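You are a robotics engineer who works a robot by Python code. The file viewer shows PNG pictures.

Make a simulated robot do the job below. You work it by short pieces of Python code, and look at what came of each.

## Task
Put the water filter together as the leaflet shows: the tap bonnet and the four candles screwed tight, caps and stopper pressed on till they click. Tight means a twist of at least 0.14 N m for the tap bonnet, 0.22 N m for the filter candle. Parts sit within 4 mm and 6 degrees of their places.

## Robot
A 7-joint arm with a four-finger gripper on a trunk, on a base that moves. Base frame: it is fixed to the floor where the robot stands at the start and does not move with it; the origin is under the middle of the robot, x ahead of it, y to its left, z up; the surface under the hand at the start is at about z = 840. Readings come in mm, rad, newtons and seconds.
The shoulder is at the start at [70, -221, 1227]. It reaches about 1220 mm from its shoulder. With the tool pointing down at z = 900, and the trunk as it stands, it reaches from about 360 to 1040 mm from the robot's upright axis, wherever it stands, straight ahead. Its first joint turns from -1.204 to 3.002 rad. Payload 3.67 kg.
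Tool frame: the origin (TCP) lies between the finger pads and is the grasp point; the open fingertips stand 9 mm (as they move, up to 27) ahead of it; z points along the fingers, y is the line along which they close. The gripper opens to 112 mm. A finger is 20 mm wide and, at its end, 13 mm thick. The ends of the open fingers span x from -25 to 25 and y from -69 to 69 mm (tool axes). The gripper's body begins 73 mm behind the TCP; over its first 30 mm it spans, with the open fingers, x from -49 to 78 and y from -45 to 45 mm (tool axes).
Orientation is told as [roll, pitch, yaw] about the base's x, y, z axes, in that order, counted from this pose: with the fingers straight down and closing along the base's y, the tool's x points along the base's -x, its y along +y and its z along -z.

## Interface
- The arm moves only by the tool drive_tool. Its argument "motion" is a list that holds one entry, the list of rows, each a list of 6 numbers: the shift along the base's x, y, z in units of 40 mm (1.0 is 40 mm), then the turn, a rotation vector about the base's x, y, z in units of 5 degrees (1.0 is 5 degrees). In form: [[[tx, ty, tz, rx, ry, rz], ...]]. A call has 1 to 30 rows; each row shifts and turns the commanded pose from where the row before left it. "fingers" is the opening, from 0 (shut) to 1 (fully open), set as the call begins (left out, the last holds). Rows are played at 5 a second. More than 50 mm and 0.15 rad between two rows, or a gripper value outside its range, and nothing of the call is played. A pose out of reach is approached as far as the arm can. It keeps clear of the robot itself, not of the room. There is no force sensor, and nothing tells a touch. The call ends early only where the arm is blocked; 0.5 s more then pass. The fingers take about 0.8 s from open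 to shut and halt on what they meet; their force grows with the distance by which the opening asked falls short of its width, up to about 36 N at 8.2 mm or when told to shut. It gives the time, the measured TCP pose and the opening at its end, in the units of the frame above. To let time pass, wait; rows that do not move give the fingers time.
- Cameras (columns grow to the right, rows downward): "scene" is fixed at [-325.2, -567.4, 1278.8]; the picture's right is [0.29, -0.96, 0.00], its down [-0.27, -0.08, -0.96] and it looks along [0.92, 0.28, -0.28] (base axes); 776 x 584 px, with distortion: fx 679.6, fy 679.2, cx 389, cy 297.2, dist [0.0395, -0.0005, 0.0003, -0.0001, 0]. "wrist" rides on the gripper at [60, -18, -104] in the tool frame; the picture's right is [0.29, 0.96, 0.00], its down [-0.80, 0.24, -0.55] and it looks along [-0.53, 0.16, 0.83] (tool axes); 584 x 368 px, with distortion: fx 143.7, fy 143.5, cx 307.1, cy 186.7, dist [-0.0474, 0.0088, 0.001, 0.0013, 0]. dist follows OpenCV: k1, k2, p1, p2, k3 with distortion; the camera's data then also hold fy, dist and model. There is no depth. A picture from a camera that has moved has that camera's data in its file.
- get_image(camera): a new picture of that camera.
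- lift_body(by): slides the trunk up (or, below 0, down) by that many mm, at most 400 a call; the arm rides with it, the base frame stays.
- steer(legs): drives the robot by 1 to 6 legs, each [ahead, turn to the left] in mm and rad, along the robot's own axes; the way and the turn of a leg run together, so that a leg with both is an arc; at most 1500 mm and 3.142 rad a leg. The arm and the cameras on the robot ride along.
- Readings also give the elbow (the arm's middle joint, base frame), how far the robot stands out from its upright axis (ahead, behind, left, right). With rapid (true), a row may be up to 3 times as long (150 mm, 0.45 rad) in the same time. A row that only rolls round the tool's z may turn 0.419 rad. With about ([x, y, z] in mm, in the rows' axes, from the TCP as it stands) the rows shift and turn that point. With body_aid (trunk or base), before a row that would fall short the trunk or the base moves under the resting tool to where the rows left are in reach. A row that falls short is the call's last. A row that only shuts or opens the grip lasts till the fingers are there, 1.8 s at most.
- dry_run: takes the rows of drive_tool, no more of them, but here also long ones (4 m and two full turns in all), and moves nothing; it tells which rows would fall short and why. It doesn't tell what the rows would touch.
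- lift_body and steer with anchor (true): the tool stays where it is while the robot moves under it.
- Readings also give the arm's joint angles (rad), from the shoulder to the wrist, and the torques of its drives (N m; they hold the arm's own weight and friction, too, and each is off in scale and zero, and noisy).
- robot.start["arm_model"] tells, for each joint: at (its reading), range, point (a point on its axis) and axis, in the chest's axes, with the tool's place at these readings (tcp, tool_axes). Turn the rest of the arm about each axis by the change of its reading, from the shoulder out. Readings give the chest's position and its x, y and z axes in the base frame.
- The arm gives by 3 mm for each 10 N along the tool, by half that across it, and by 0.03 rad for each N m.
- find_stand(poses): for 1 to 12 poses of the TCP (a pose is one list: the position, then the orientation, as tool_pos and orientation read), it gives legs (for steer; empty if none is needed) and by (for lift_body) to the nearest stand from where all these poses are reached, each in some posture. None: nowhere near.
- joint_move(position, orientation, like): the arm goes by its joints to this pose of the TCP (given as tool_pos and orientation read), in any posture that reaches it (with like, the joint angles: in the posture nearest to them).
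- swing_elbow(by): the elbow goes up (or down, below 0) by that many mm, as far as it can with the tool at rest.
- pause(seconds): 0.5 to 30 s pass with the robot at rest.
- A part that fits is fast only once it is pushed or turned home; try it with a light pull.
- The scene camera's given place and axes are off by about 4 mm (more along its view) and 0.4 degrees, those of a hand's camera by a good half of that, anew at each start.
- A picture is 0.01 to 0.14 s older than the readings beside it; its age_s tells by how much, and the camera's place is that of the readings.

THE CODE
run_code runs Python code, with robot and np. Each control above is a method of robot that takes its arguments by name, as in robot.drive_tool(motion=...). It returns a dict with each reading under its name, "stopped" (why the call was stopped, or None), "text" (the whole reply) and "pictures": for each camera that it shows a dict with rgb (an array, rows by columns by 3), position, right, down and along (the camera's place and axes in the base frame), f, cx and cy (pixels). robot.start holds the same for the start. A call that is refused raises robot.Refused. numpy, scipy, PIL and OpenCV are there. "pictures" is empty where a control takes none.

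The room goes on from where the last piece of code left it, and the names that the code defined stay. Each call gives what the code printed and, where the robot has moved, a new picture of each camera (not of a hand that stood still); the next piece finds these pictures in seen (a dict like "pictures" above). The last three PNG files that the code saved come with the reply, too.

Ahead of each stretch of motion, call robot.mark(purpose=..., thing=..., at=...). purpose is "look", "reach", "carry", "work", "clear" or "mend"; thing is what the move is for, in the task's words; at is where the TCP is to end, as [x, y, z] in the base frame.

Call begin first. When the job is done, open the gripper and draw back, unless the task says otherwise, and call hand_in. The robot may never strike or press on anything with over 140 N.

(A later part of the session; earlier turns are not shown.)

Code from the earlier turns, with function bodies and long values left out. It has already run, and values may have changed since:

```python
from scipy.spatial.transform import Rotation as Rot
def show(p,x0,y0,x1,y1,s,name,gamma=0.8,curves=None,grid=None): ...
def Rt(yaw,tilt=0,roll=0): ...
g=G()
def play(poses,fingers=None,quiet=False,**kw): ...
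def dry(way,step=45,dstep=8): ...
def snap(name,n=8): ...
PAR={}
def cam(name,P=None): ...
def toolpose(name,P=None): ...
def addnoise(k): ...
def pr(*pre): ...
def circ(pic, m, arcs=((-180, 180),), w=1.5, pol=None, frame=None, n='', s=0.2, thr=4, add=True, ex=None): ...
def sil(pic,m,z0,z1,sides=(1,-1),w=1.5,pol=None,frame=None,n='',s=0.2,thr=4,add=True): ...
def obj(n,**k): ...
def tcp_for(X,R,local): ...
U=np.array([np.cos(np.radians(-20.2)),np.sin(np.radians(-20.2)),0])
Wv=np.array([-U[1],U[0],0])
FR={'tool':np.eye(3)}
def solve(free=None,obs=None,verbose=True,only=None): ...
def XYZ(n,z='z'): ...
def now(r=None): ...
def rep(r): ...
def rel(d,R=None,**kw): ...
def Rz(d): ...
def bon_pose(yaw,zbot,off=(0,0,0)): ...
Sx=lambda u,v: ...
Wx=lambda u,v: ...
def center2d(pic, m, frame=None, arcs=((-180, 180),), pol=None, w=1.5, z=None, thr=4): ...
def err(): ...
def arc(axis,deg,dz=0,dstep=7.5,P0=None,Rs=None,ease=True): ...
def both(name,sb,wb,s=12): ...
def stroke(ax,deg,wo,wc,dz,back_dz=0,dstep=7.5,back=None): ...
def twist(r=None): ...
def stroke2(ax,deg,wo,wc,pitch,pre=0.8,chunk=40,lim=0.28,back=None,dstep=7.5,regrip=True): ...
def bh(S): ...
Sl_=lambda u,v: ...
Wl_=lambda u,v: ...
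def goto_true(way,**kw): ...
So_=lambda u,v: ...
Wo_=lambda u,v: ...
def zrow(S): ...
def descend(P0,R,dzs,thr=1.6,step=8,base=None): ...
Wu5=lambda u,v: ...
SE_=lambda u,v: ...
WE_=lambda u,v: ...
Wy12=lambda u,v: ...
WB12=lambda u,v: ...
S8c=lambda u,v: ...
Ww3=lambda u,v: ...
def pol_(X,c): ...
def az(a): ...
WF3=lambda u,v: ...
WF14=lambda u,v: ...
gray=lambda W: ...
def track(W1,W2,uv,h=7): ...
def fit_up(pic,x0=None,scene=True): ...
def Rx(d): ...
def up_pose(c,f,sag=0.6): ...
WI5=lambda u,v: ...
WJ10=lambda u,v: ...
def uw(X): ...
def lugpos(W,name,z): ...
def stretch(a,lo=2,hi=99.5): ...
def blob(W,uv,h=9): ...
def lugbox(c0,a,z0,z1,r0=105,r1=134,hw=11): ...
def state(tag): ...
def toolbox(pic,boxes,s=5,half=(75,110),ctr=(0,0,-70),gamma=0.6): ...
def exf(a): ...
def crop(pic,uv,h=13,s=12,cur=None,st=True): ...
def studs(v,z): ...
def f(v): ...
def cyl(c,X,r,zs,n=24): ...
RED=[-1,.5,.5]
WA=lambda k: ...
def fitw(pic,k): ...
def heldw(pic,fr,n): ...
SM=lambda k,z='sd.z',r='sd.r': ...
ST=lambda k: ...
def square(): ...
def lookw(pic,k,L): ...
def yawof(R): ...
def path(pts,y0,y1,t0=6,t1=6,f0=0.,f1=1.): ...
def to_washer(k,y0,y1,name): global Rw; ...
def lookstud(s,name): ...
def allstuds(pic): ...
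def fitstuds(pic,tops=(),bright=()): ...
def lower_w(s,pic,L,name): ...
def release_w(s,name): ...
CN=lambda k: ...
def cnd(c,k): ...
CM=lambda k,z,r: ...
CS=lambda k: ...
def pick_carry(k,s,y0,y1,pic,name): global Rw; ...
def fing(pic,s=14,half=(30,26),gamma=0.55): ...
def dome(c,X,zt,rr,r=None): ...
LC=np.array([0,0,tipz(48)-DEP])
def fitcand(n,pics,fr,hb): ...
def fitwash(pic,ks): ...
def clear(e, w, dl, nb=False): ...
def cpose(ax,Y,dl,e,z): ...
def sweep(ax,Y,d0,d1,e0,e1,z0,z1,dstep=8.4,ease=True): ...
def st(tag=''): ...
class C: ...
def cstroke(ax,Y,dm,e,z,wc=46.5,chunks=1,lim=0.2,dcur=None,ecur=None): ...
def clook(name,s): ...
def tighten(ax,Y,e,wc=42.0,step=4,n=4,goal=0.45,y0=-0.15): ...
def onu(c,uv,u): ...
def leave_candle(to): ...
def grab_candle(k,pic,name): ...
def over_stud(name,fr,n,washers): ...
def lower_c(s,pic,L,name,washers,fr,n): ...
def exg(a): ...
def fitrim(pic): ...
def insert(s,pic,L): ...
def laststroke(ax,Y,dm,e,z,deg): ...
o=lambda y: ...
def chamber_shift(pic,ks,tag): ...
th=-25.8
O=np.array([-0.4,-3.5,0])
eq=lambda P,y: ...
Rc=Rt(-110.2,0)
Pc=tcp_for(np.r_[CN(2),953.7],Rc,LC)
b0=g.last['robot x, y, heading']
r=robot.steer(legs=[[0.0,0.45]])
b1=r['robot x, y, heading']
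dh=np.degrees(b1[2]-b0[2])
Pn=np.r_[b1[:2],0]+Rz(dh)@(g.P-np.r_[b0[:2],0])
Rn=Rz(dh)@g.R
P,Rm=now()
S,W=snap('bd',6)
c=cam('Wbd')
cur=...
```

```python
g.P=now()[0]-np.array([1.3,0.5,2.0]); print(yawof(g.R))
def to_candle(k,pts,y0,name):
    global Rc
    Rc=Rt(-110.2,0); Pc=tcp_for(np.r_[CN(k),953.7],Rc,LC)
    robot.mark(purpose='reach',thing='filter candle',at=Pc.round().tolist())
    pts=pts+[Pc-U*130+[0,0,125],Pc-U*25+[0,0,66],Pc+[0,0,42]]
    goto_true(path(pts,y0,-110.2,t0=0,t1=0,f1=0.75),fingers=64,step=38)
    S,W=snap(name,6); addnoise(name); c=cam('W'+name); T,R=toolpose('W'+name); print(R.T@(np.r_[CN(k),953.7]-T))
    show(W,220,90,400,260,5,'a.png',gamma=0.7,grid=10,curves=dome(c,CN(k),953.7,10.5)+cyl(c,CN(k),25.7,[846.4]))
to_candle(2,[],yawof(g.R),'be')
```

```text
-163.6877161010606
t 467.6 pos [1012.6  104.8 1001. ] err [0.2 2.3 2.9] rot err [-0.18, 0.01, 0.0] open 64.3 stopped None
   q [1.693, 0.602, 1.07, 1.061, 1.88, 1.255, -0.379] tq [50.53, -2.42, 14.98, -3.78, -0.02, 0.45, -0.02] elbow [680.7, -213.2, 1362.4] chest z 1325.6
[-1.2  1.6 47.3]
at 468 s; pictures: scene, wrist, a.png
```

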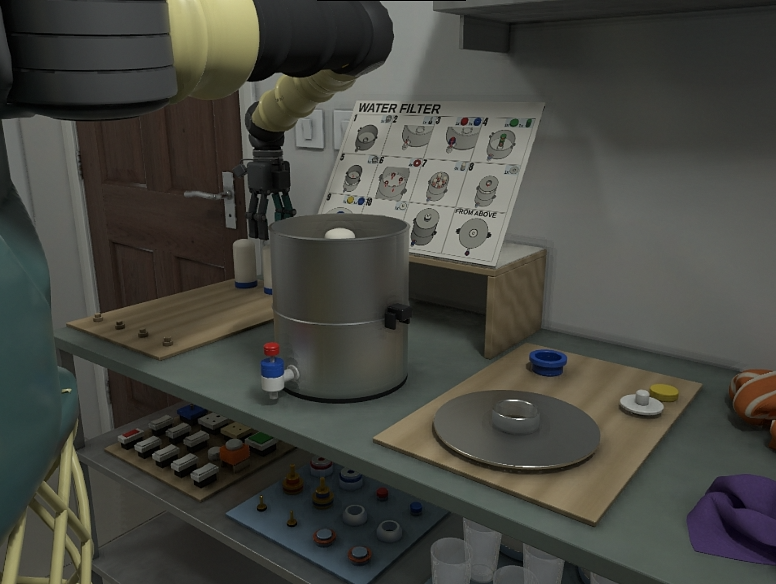

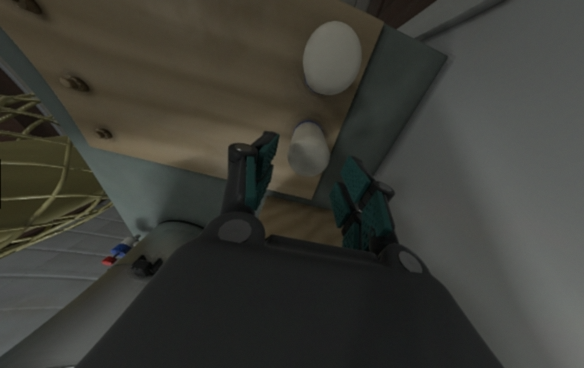

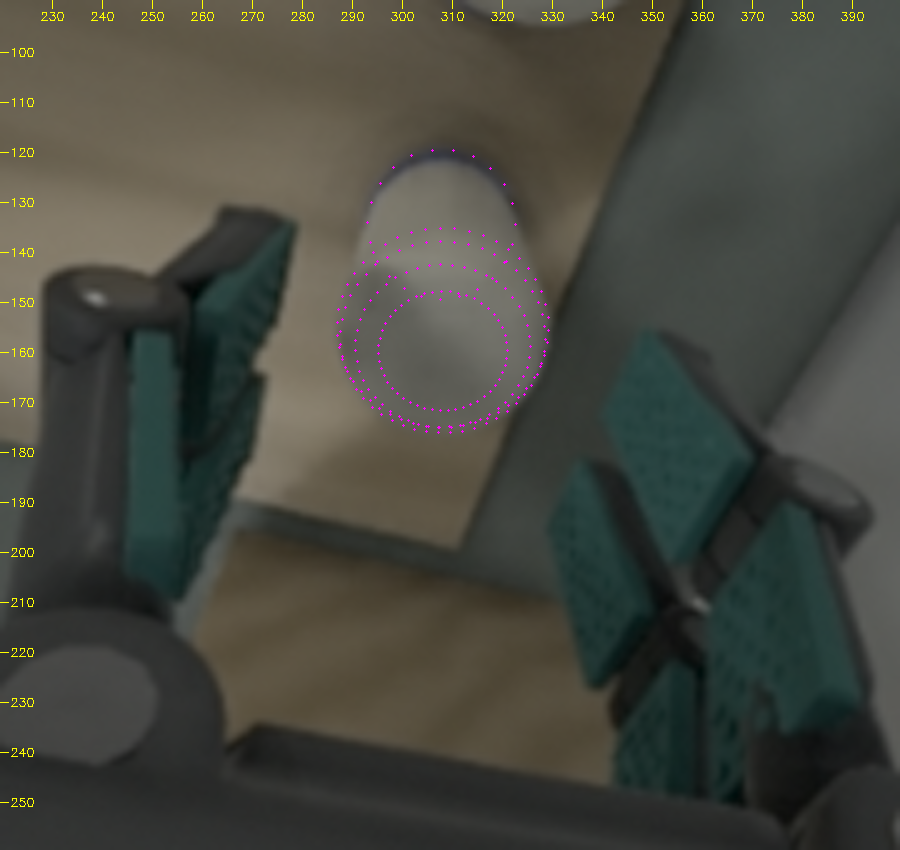

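```python
HB=grab_candle(2,'Wbe','bf'); print(HB)
tg=square()[3]+[-0.5,0.3,0]
robot.mark(purpose='carry',thing='filter candle',at=[round(tg[0]),round(tg[1]),1076])
P=now()[0]
pts=[P+[0,0,20],P-U*55+[0,0,75],P-U*190-Wv*35+[0,0,190],[705,-60,1228],[tg[0]+4,tg[1]+15,1230],[tg[0],tg[1],1105+HB]]
goto_true(path(pts,-110.2,-68.7+26,t0=0,t1=0,f0=0.25,f1=0.95),step=36)
L2=over_stud('bg','c2','hc2',())
```

```text
[  1.1  -1.8 -42.9]
t 469.7 pos [1013.6  103.6  957.8] err [0.  2.9 2.7] rot err [-0.47, -0.32, 0.05] open 47.9 stopped None
   q [1.644, 0.588, 1.061, 1.033, 1.868, 1.21, -0.386] tq [49.51, -1.2, 15.16, -4.38, -0.02, 0.21, 0.02] elbow [680.0, -206.1, 1341.0] chest z 1325.6
axis in tool [-0.4  0.3  4.2]
111.24776413206462
t 474.6 pos [ 647.3 -257.2 1216.7] err [0.3 2.1 3.2] rot err [0.36, -0.26, -0.19] open 47.9 stopped None
   q [2.337, 1.674, 1.117, 2.234, 1.703, 1.852, -1.34] tq [13.0, -23.71, 17.58, 0.25, -0.01, 0.44, -0.02] elbow [384.8, -638.8, 1296.5] chest z 1323.5
Wbg:hc2r 0.09; Sbg:hc2b 0.20; Sbg:hc2r 0.13; Sbg:hc2s 0.44
bottom in tool [ -0.3  -0.9 112. ]
nbgp0=-0.10±0.48  nbgp1=0.51±0.30  nbgp2=-0.03±0.49
at 475 s; pictures: scene, wrist, a.png
```

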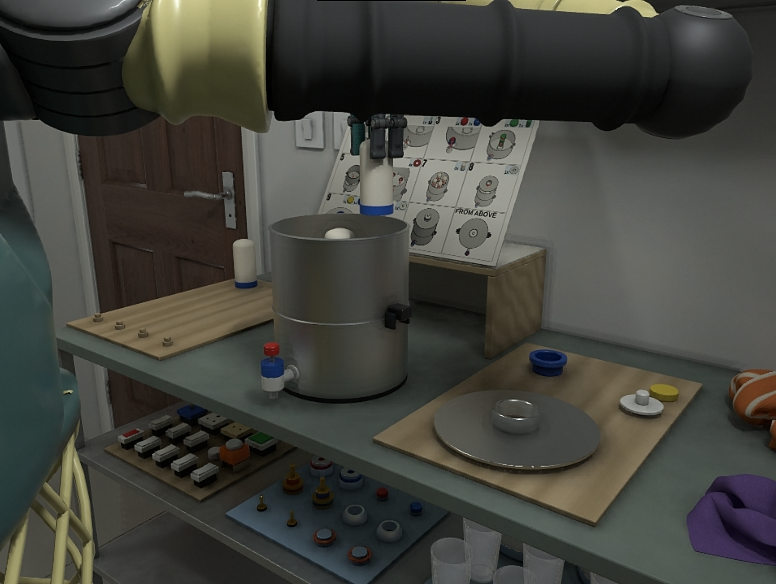

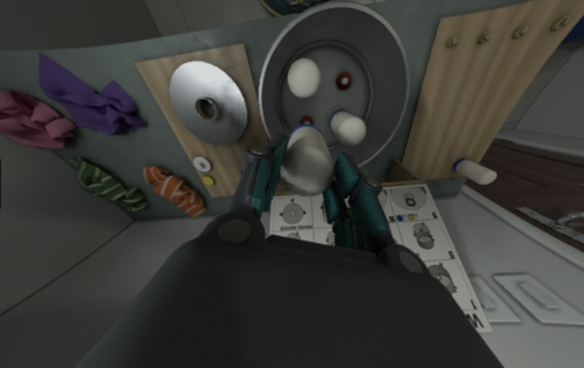

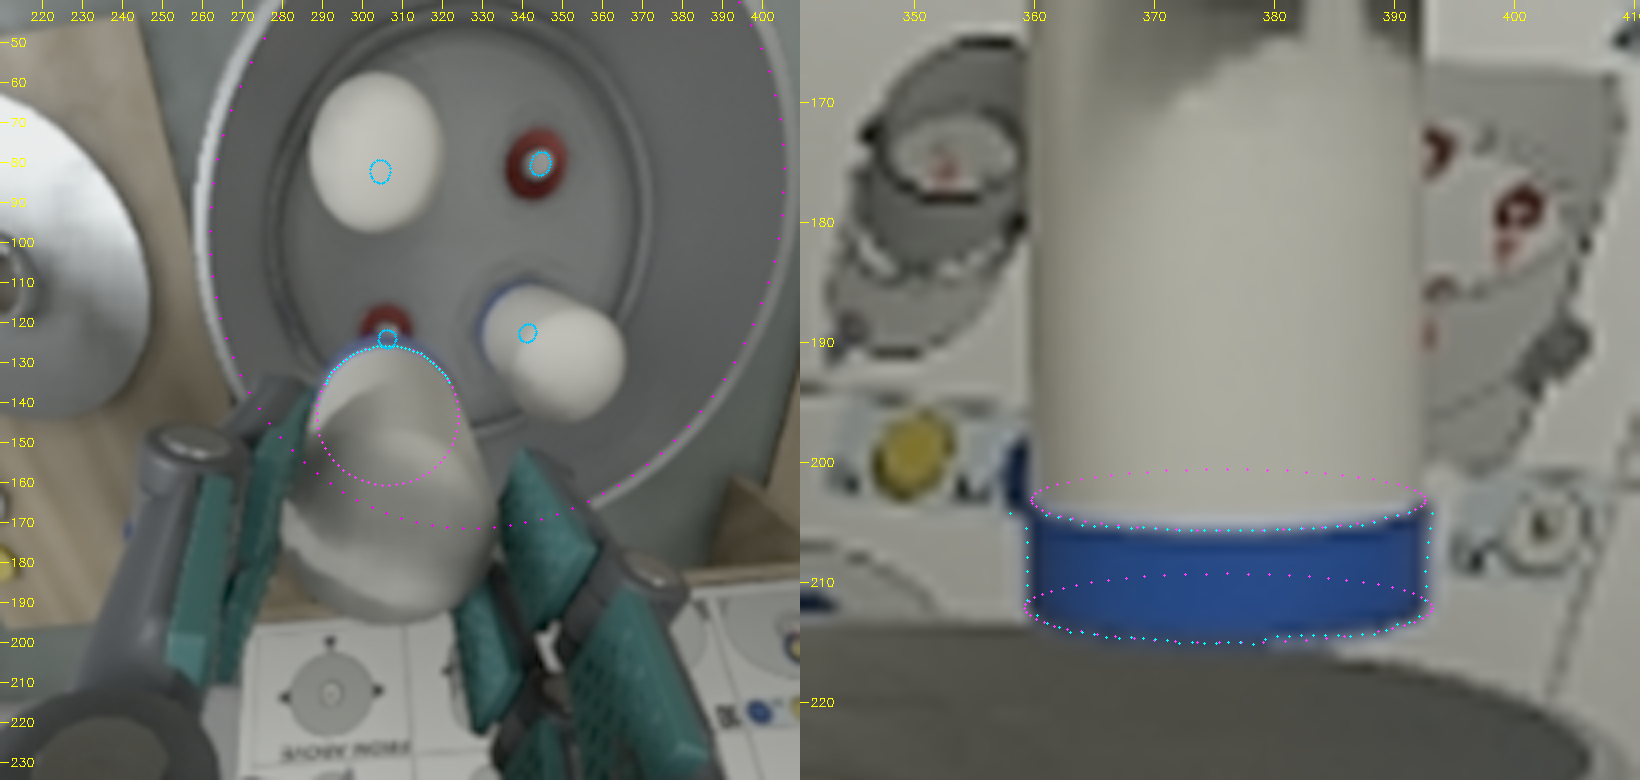

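```python
def refit(pic,full,half,tag='ud'):
    for it in range(2):
        for k in full: circ(pic,[f'{tag}{k}.x',f'{tag}{k}.y','wz.z','w.r'],pol=RED,w=2,n=f'wz{k}',thr=1.5,s=0.25)
        for k in half: circ(pic,[f'{tag}{k}.x',f'{tag}{k}.y','wz.z','w.r'],((-75,75),),pol=RED,w=2,n=f'wz{k}',thr=1.5,s=0.3)
        circ(pic,[tag+'.x',tag+'.y','uc.z','uc.r'],pol=1,w=2.2,ex=exg,n='ucin',thr=2,s=0.3)
        solve(only=[pic[1:]],verbose=it==1)
    print('rim',[round(PAR[tag+'.'+a]-PAR['uc.'+a],2) for a in 'xy'],[(k,[round(PAR[f'{tag}{k}.{a}']-PAR[f'wz{k}.{a}'],2) for a in 'xy']) for k in (1,3) if f'{tag}{k}.x' in PAR]); pr(f'n{pic[1:]}p')
refit('Wbg',(1,),(3,))
sq0=square
def square():
    q=sq0().copy()
    for k in (1,3): q[k,:2]+=0.7*np.array([PAR[f'ud{k}.{a}']-PAR[f'wz{k}.{a}'] for a in 'xy'])+0.3*np.array([PAR['ud.'+a]-PAR['uc.'+a] for a in 'xy'])
    return q
print(square()); L2=FR['c2']@XYZ('hc2'); print(L2)
lower_c(3,'Wbg',L2,'bh',(),'c2','hc2'); refit('Wbh',(1,),())
```

```text
Wbg:hc2r 0.10; Sbg:hc2b 0.20; Sbg:hc2r 0.13; Sbg:hc2s 0.45; Wbg:wz1 0.28; Wbg:wz3 0.14; Wbg:ucin 0.17
rim [-0.78, -0.11] [(1, [-0.23, 0.83]), (3, [-0.44, -0.17])]
nbgp0=0.07±0.36  nbgp1=0.41±0.26  nbgp2=-0.70±0.37
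[[ 679.3 -183.6  970.9]
 [ 605.8 -151.3  970.9]
 [ 574.4 -225.   970.9]
 [ 647.  -256.9  970.9]]
[ -0.1  -0.9 111.3]
[  -0.3   -0.1 -129.3]
t 476.1 pos [ 646.6 -256.8 1087.1] err [-0.1  2.6  2.9] rot err [0.35, -0.26, -0.17] open 47.9 stopped None
   q [2.149, 1.721, 1.016, 2.262, 1.517, 1.628, -1.374] tq [10.64, -19.87, 16.82, 1.75, -0.15, 0.44, 0.05] elbow [361.9, -648.2, 1278.5] chest z 1322.4
bottom [ 646.6 -256.8  975.8] stud [ 647.  -256.9  970.9]
nbhp0=0.00±0.00  nbhp1=0.00±0.00  nbhp2=0.00±0.00
Wbh:wz1 0.19; Wbh:ucin 0.15
rim [-0.84, -0.07] [(1, [-0.19, 0.59]), (3, [-0.47, -0.2])]
nbhp0=0.20±0.32  nbhp1=-0.32±0.25  nbhp2=-0.18±0.22
at 476 s; pictures: scene, wrist, a.png
```

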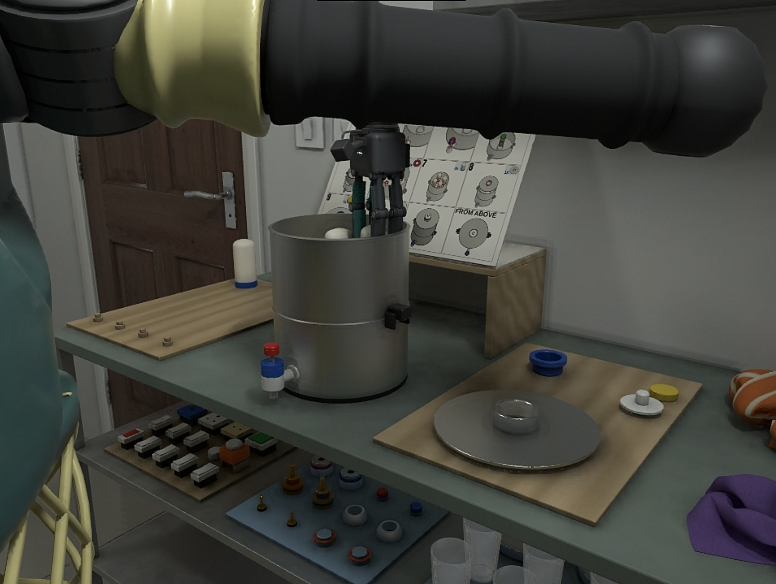

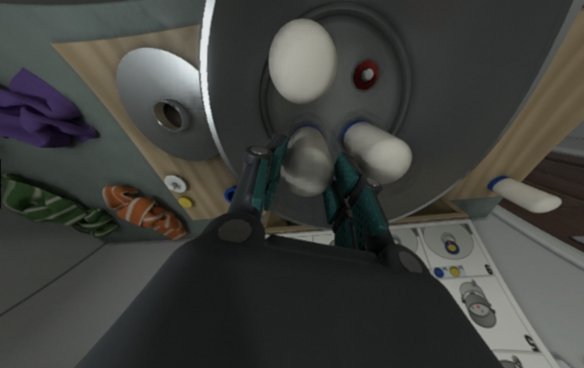

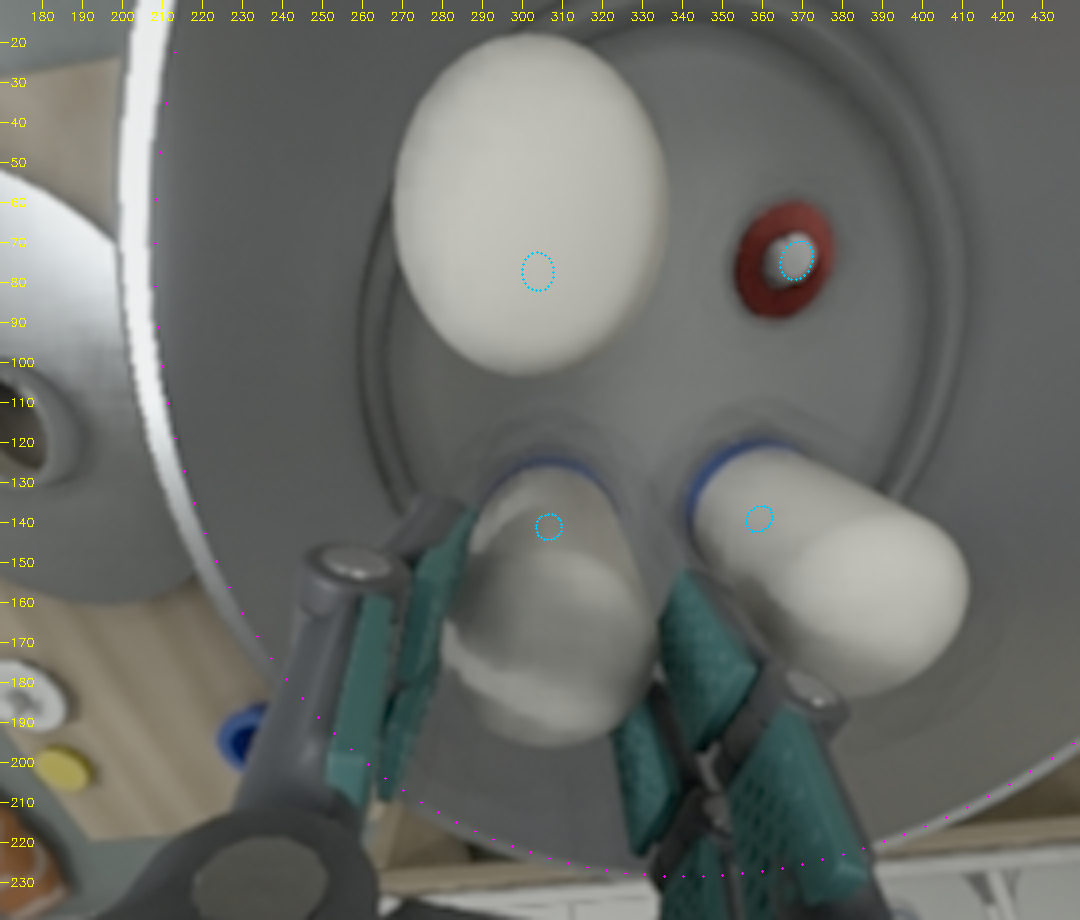

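```python
B=insert(3,'Wbh',L2)
```

```text
bottom [ 646.8 -257.2  975.6] shift [ 0.2  0.2 -4.8]
-3.791600112039987 pos [ 647.4 -257.  1084.2] err [0.4 2.2 3.8] give 0.9 rot [0.35, -0.25, -0.18] tq [11.12, -17.91, 17.7, 3.1, -0.01, 0.09, 0.05] 47.9 None
-7.791600112039987 pos [ 646.8 -257.5 1079.4] err [-0.1  1.7  3. ] give 0.0 rot [0.33, -0.28, -0.13] tq [11.59, -18.49, 17.46, 1.82, 0.05, 0.27, 0.08] 47.9 None
-10.791600112039987 pos [ 647.8 -256.8 1075.5] err [0.9 2.4 2.1] give -0.8 rot [0.38, -0.26, -0.14] tq [11.48, -18.16, 16.97, 2.59, 0.11, -0.27, -0.14] 47.9 None
-13.291600112039987 pos [ 647.8 -256.9 1075.5] err [0.9 2.4 4.6] give 1.7 rot [0.37, -0.27, -0.14] tq [8.85, -19.55, 14.63, 3.76, 0.22, -0.33, -0.12] 47.9 None
-15.291600112039987 pos [ 647.8 -256.9 1075.6] err [0.9 2.3 6.6] give 3.7 rot [0.37, -0.27, -0.14] tq [7.78, -18.91, 12.59, 3.01, 0.39, -0.24, -0.04] 47.9 None
bottom [ 647.8 -256.9  964.2]
at 479 s; pictures: scene, wrist
```

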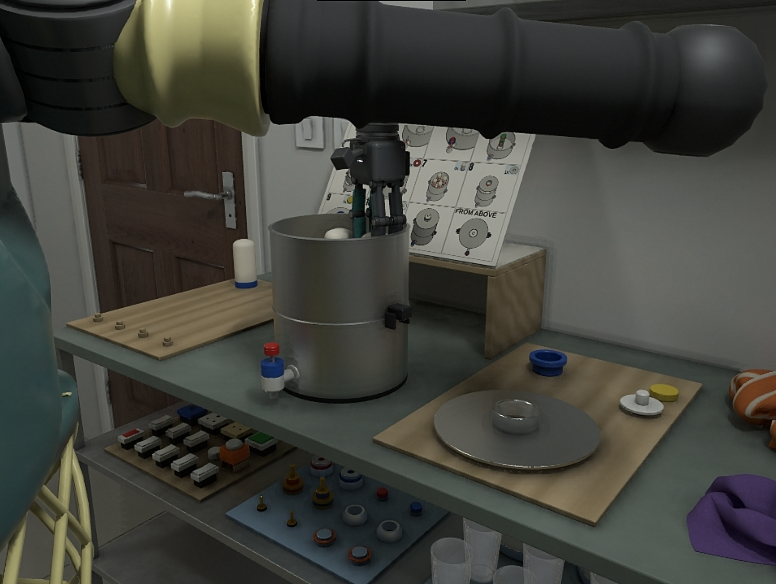

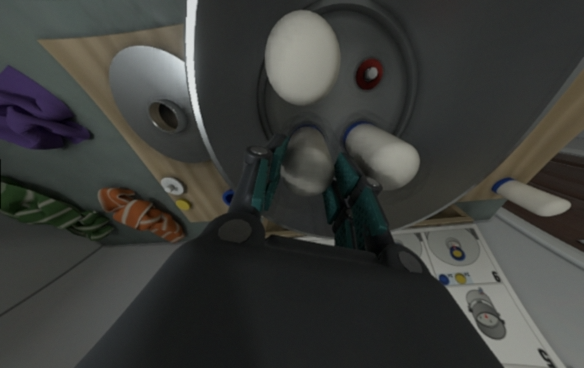

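```python
robot.mark(purpose='work',thing='filter candle',at=[647,-257,1074])
Y3=-68.7; print(g.P,yawof(g.R))
play(arc(g.P[:2].copy(),-53,2.0,dstep=8.4),quiet=True); C.tot=53.; st('first')
AX=np.array([646.7,-259.1])
hit=cstroke(AX,Y3,53,8.5,1072.4,dcur=-27,ecur=0,lim=0.24)
clook('bi',3); T,R=toolpose('Wbi'); print('stud axis in tool',R.T@(np.r_[square()[3][:2],1072]-T))
```

```text
[ 646.9 -259.2 1068.9] -42.7
first tq7 -0.07 yawerr 0.41 err [0.1 2.  4.6] open 47.9 tq [9.61, -17.81, 14.41, 3.46, 0.33, 0.09] None
total 159 free [0.5 3.2 1.9] tq7 -0.03 yawerr -0.15 err [1.  3.4 4.2] open 49.0 tq [9.51, -18.15, 13.71, 1.93, 0.28, 0.81] None
stud axis in tool [-9.9  0.1  3.5]
at 488 s; pictures: scene, wrist, a.png
```

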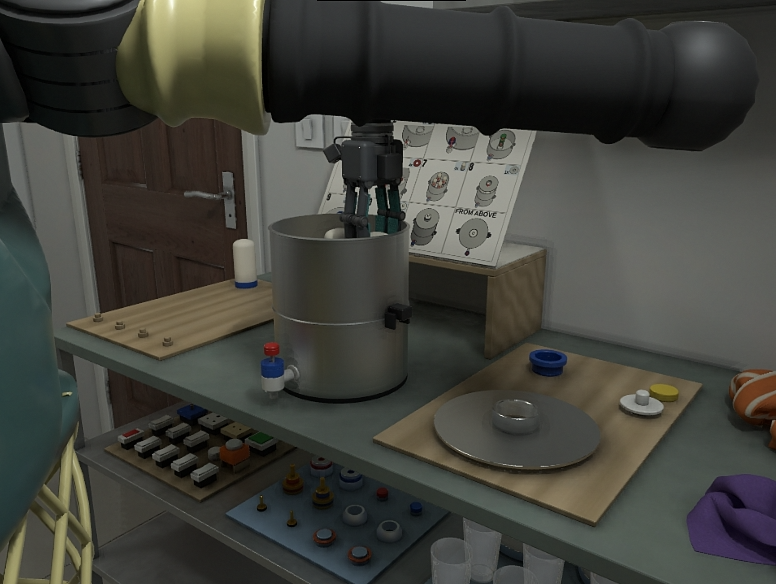

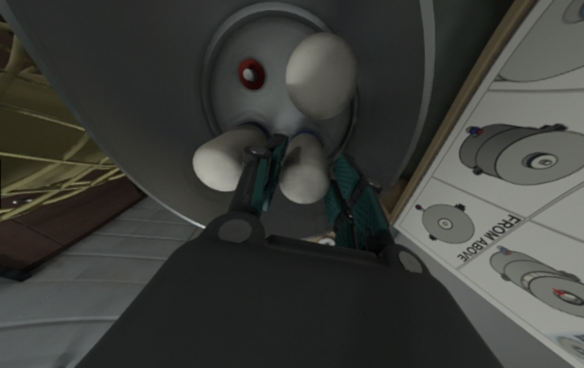

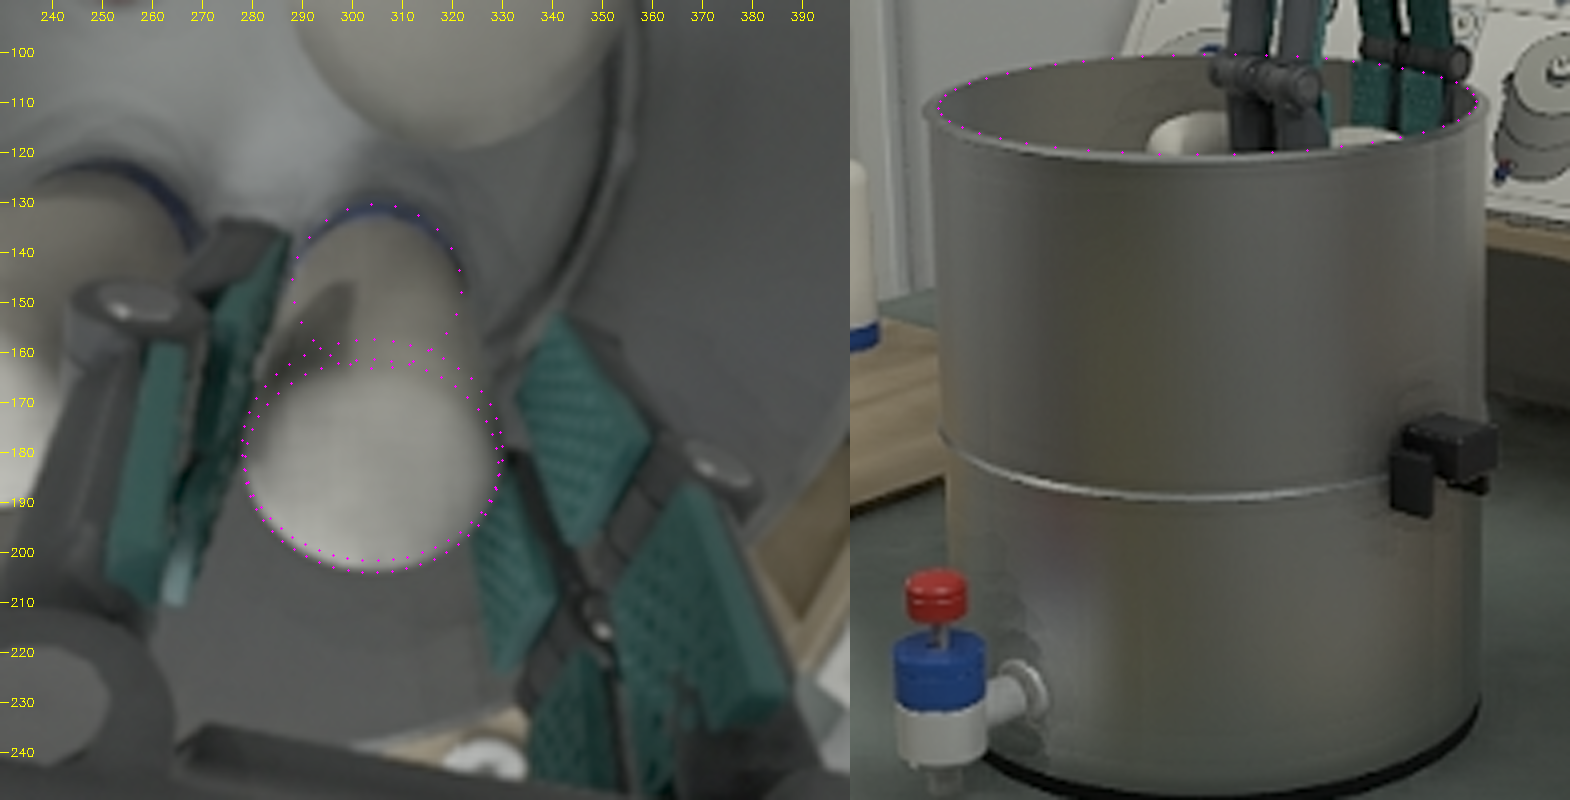

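```python
AX=np.array([646.5,-259.6])
for i in range(4):
    hit=cstroke(AX,Y3,53,8.5,1072.0,lim=0.24)
    if hit: break
clook('bj',3)
```

```text
total 265 free [-0.9  3.   2.7] tq7 -0.11 yawerr -0.13 err [1.1 3.9 3.8] open 49.5 tq [11.32, -18.6, 15.63, 2.66, 0.26, 1.59] None
total 371 free [0.3 1.5 3.1] tq7 -0.1 yawerr -0.11 err [1.3 3.3 4. ] open 49.3 tq [9.78, -20.54, 14.42, 2.85, 0.39, 1.79] None
total 477 free [-0.7  0.8  2.8] tq7 0.15 yawerr 0.01 err [1.  2.6 3.1] open 48.9 tq [11.58, -18.9, 15.23, 3.59, 0.24, 1.15] None
total 583 free [0.2 1.5 2.6] tq7 -0.11 yawerr 0.04 err [0.5 2.7 4.1] open 49.0 tq [10.32, -19.07, 15.1, 4.17, 0.42, 1.3] None
at 519 s; pictures: scene, wrist, a.png
```

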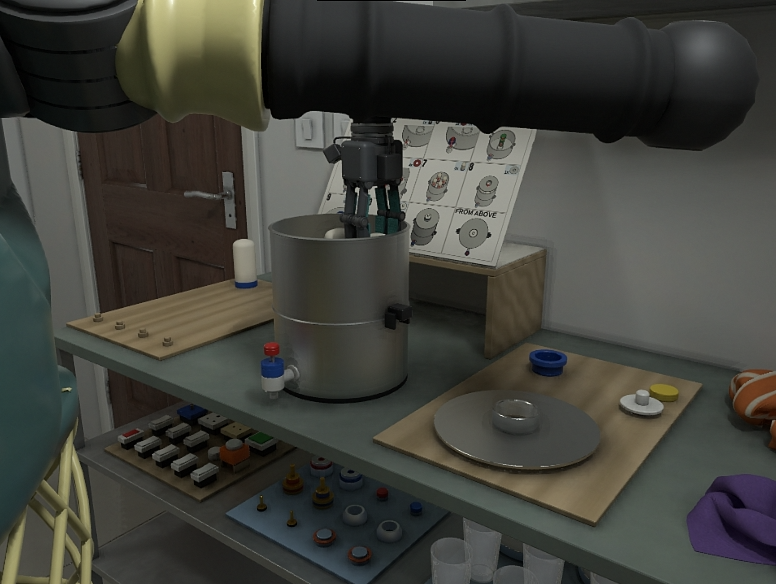

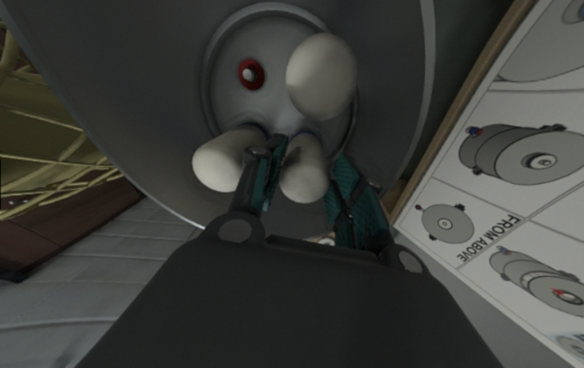

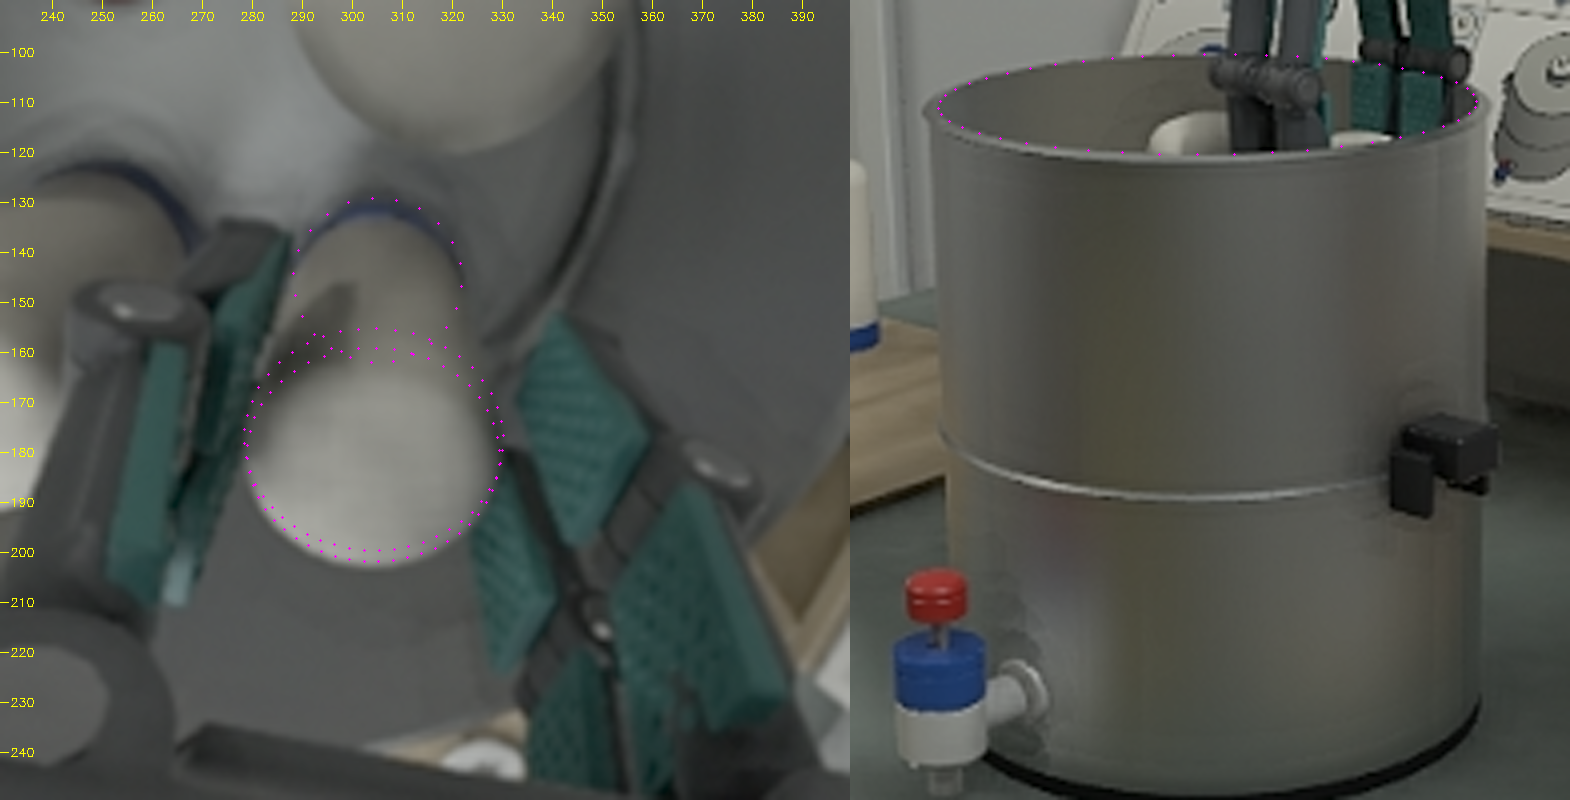

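```python
AX=np.array([647.0,-259.0])
for i in range(4):
    hit=cstroke(AX,Y3,53,8.5,1071.3,lim=0.24)
    if hit: break
if not hit:
    t,y0=laststroke(AX,Y3,53,8.5,1071.0,88)
    if t[0]>0.15 or t[1]>0.35: tighten(AX,Y3,8.5,step=2.5,n=4,goal=0.45,y0=0.0)
clook('bk',3)
```

```text
total 689 free [-0.   2.2  1.8] tq7 0.06 yawerr 0.02 err [1.5 2.1 3. ] open 48.8 tq [11.04, -18.74, 14.96, 1.91, -0.13, 0.55] None
total 795 free [-0.7  2.7  2.6] tq7 0.06 yawerr -0.06 err [0.5 2.7 2.7] open 49.0 tq [11.38, -20.26, 15.18, 3.37, 0.38, 0.28] None
total 901 free [0.9 1.8 1.9] tq7 0.04 yawerr -0.04 err [1.2 2.8 2.9] open 49.0 tq [11.09, -18.51, 14.92, 2.86, 0.95, 0.75] None
total 1007 free [1.  2.4 2.7] tq7 -0.06 yawerr 0.11 err [0.1 2.8 3.1] open 49.2 tq [12.3, -20.02, 15.61, 3.17, 0.51, 0.05] None
total 1095 free [0.2 2.1 2.9] yaw 0.17 tq7 0.24 yawerr 0.11 err [0.8 2.3 2.8] open 48.9 tq [11.89, -19.7, 16.28, 0.6, -0.51, 0.42] None
firm tq7 0.44 yawerr 0.1 err [0.7 2.3 2.8] open 48.9 tq [10.75, -18.45, 17.12, 4.15, -0.85, -0.26] None
d=-37.5 tq7 0.35 yawerr 0.88 err [0.2 2.4 2.8] open 48.9 tq [12.23, -20.02, 15.47, 2.84, 0.36, 0.09] None
   twist about 0.45
d=-40.0 tq7 0.64 yawerr 1.07 err [0.1 2.8 3.8] open 48.9 tq [11.63, -19.82, 17.52, 2.85, 0.03, 0.67] None
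   twist about 0.65
at 559 s; pictures: scene, wrist, a.png
```

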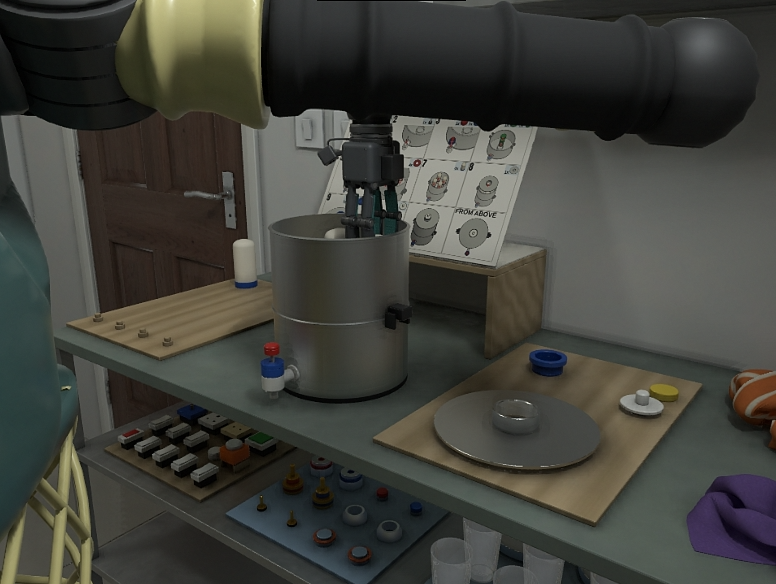

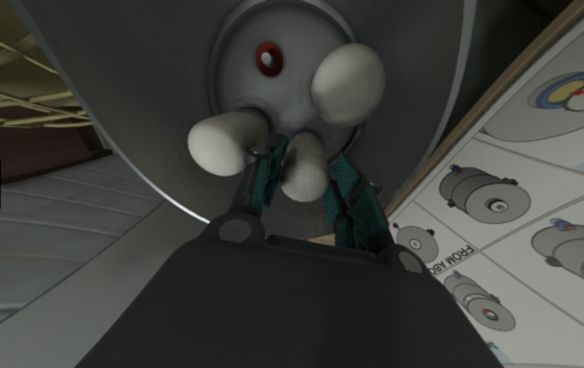

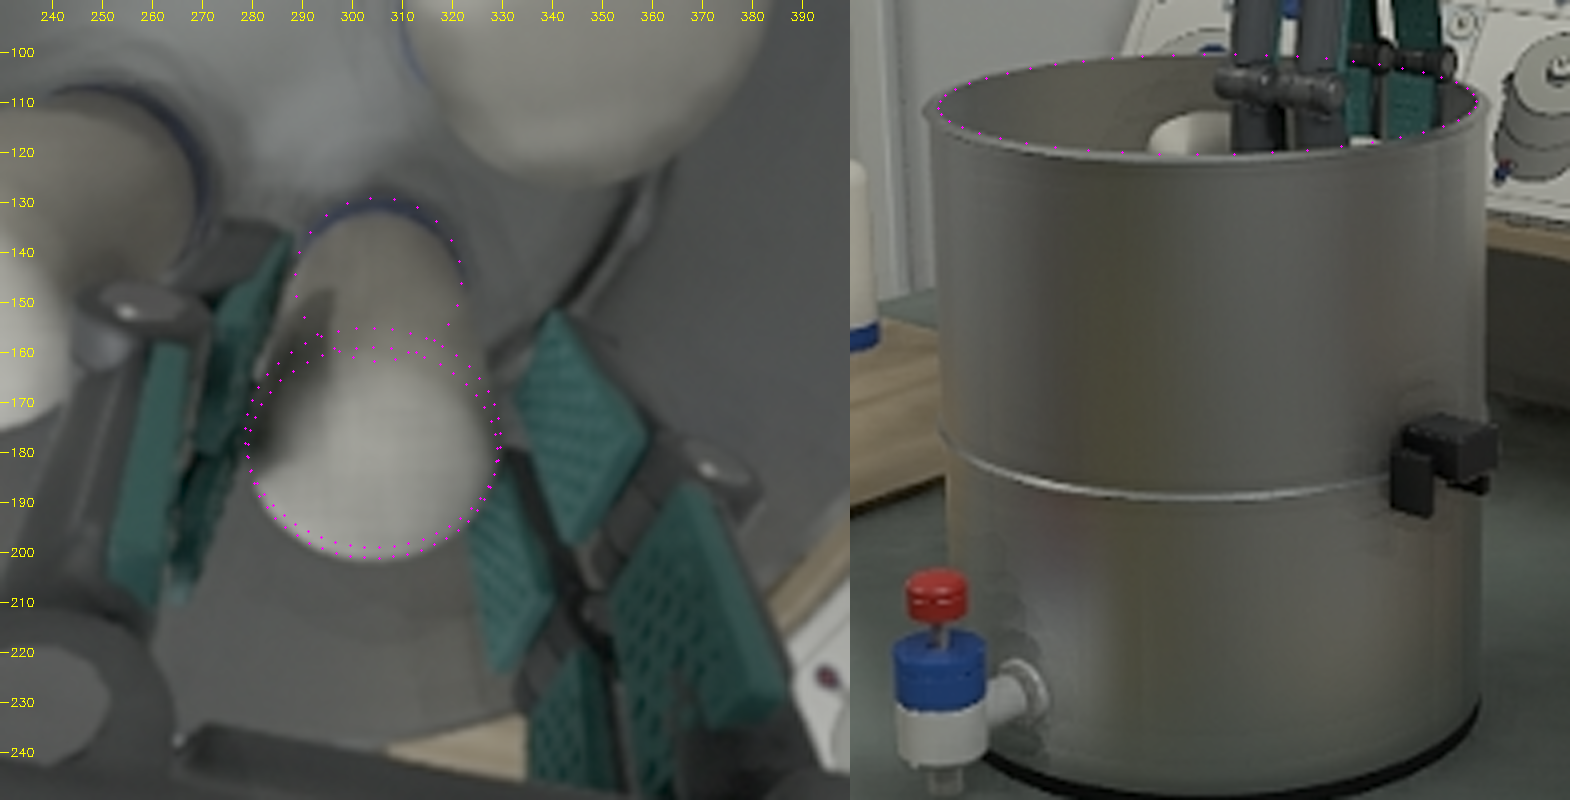

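```python
leave_candle(None)
S,W=snap('bl',8); addnoise('bl')
obj('ue',x=PAR['ud.x'],y=PAR['ud.y']); obj('ue1',x=PAR['ud1.x'],y=PAR['ud1.y'])
refit('Wbl',(1,),(),tag='ue')
to_candle(1,[[660,-215,1152],[735,-20,1148]],yawof(g.R),'bm')
```

```text
Wbl:wz1 0.22; Wbl:ucin 0.13
rim [-0.29, 0.4] [(1, [0.08, 0.66])]
nblp0=0.00±0.50  nblp1=0.00±0.50  nblp2=0.09±0.26
t 565.7 pos [1037.3  191.4  999.7] err [0.5 4.1 2.2] rot err [-0.22, -0.23, -0.07] open 64.5 stopped None
   q [1.623, 0.41, 1.119, 0.787, 1.913, 1.306, -0.438] tq [54.87, -0.55, 12.95, -4.46, 0.0, 0.33, 0.06] elbow [680.2, -114.0, 1335.7] chest z 1325.9
[-0.6  1.1 46. ]
at 566 s; pictures: scene, wrist, a.png
```

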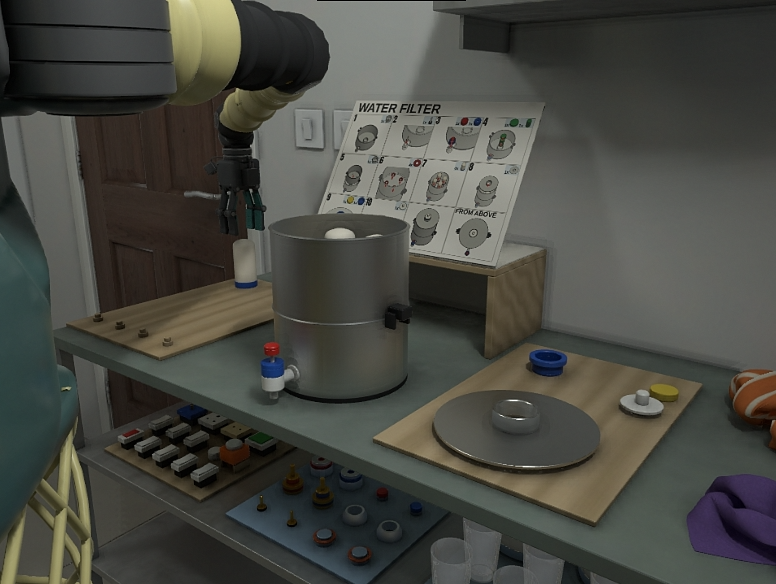

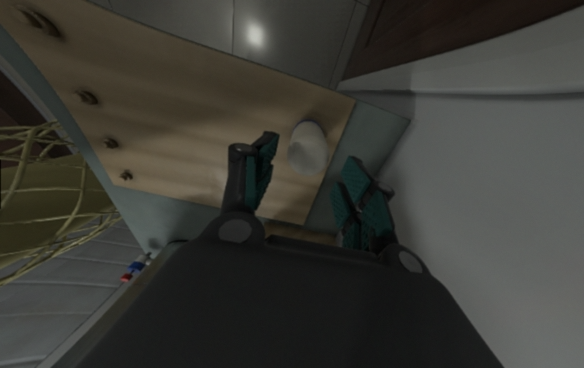

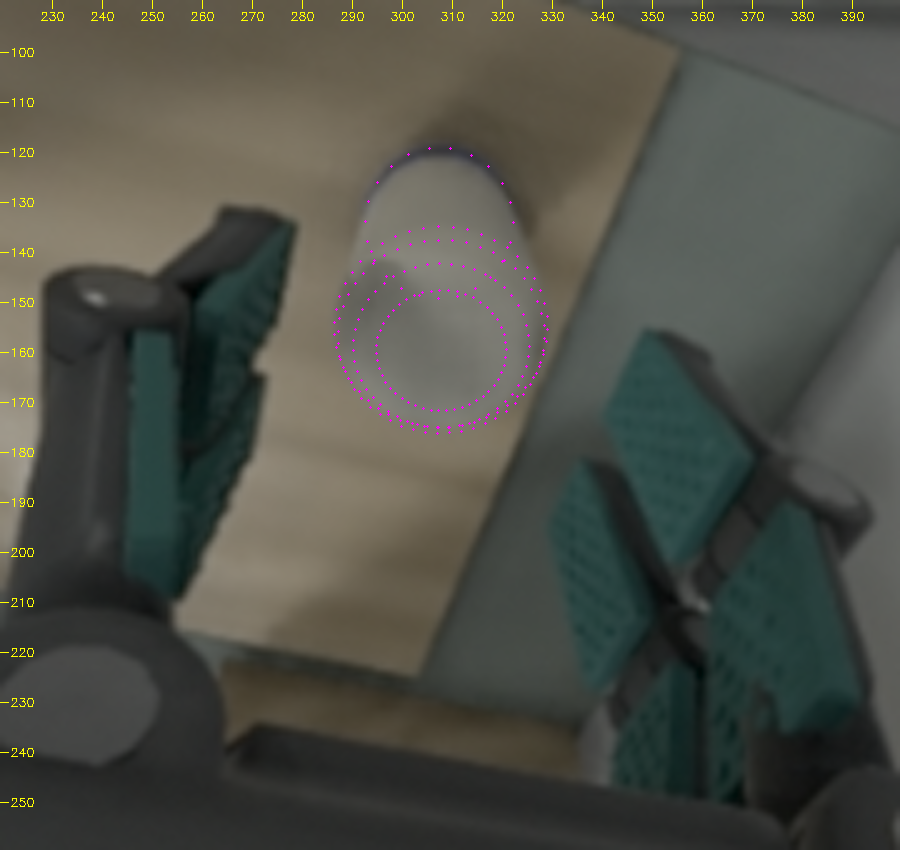

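```python
HB=grab_candle(1,'Wbm','bn'); print(HB)
tg=square()[1]
robot.mark(purpose='carry',thing='filter candle',at=[round(tg[0]),round(tg[1]),1076])
P=now()[0]
pts=[P+[0,0,20],P+[-60,-20,75],P+[-215,-110,190],[690,-35,1226],[tg[0]+12,tg[1]+14,1226],[tg[0],tg[1],1104+HB]]
goto_true(path(pts,-110.2,-68.7+26,t0=0,t1=0,f0=0.2,f1=0.95),step=36)
L3=over_stud('bo','c3','hc3',())
```

```text
[  1.   -1.1 -41.7]
t 567.9 pos [1039.3  189.1  959.7] err [1.4 2.9 3.9] rot err [-0.32, -0.26, -0.1] open 48.3 stopped None
   q [1.573, 0.391, 1.117, 0.745, 1.908, 1.272, -0.457] tq [55.04, 0.59, 11.69, -4.08, 0.13, 0.04, 0.08] elbow [672.9, -99.9, 1312.9] chest z 1326.0
axis in tool [ 0.8 -1.4  6. ]
113.11203261679043
t 572.4 pos [ 605.4 -152.3 1216.5] err [1.1 2.1 3.3] rot err [0.19, -0.32, 0.11] open 48.3 stopped None
   q [2.274, 1.491, 1.129, 2.344, 1.785, 1.714, -1.084] tq [15.78, -18.96, 16.31, -2.75, 0.15, 0.41, -0.27] elbow [446.3, -601.6, 1359.8] chest z 1324.6
Wbo:hc3r 0.06; Sbo:hc3b 0.18; Sbo:hc3r 0.14; Sbo:hc3s 0.29
bottom in tool [  1.   -1.7 112.3]
nbop0=-0.19±0.46  nbop1=0.36±0.31  nbop2=-0.06±0.49
at 572 s; pictures: scene, wrist, a.png
```

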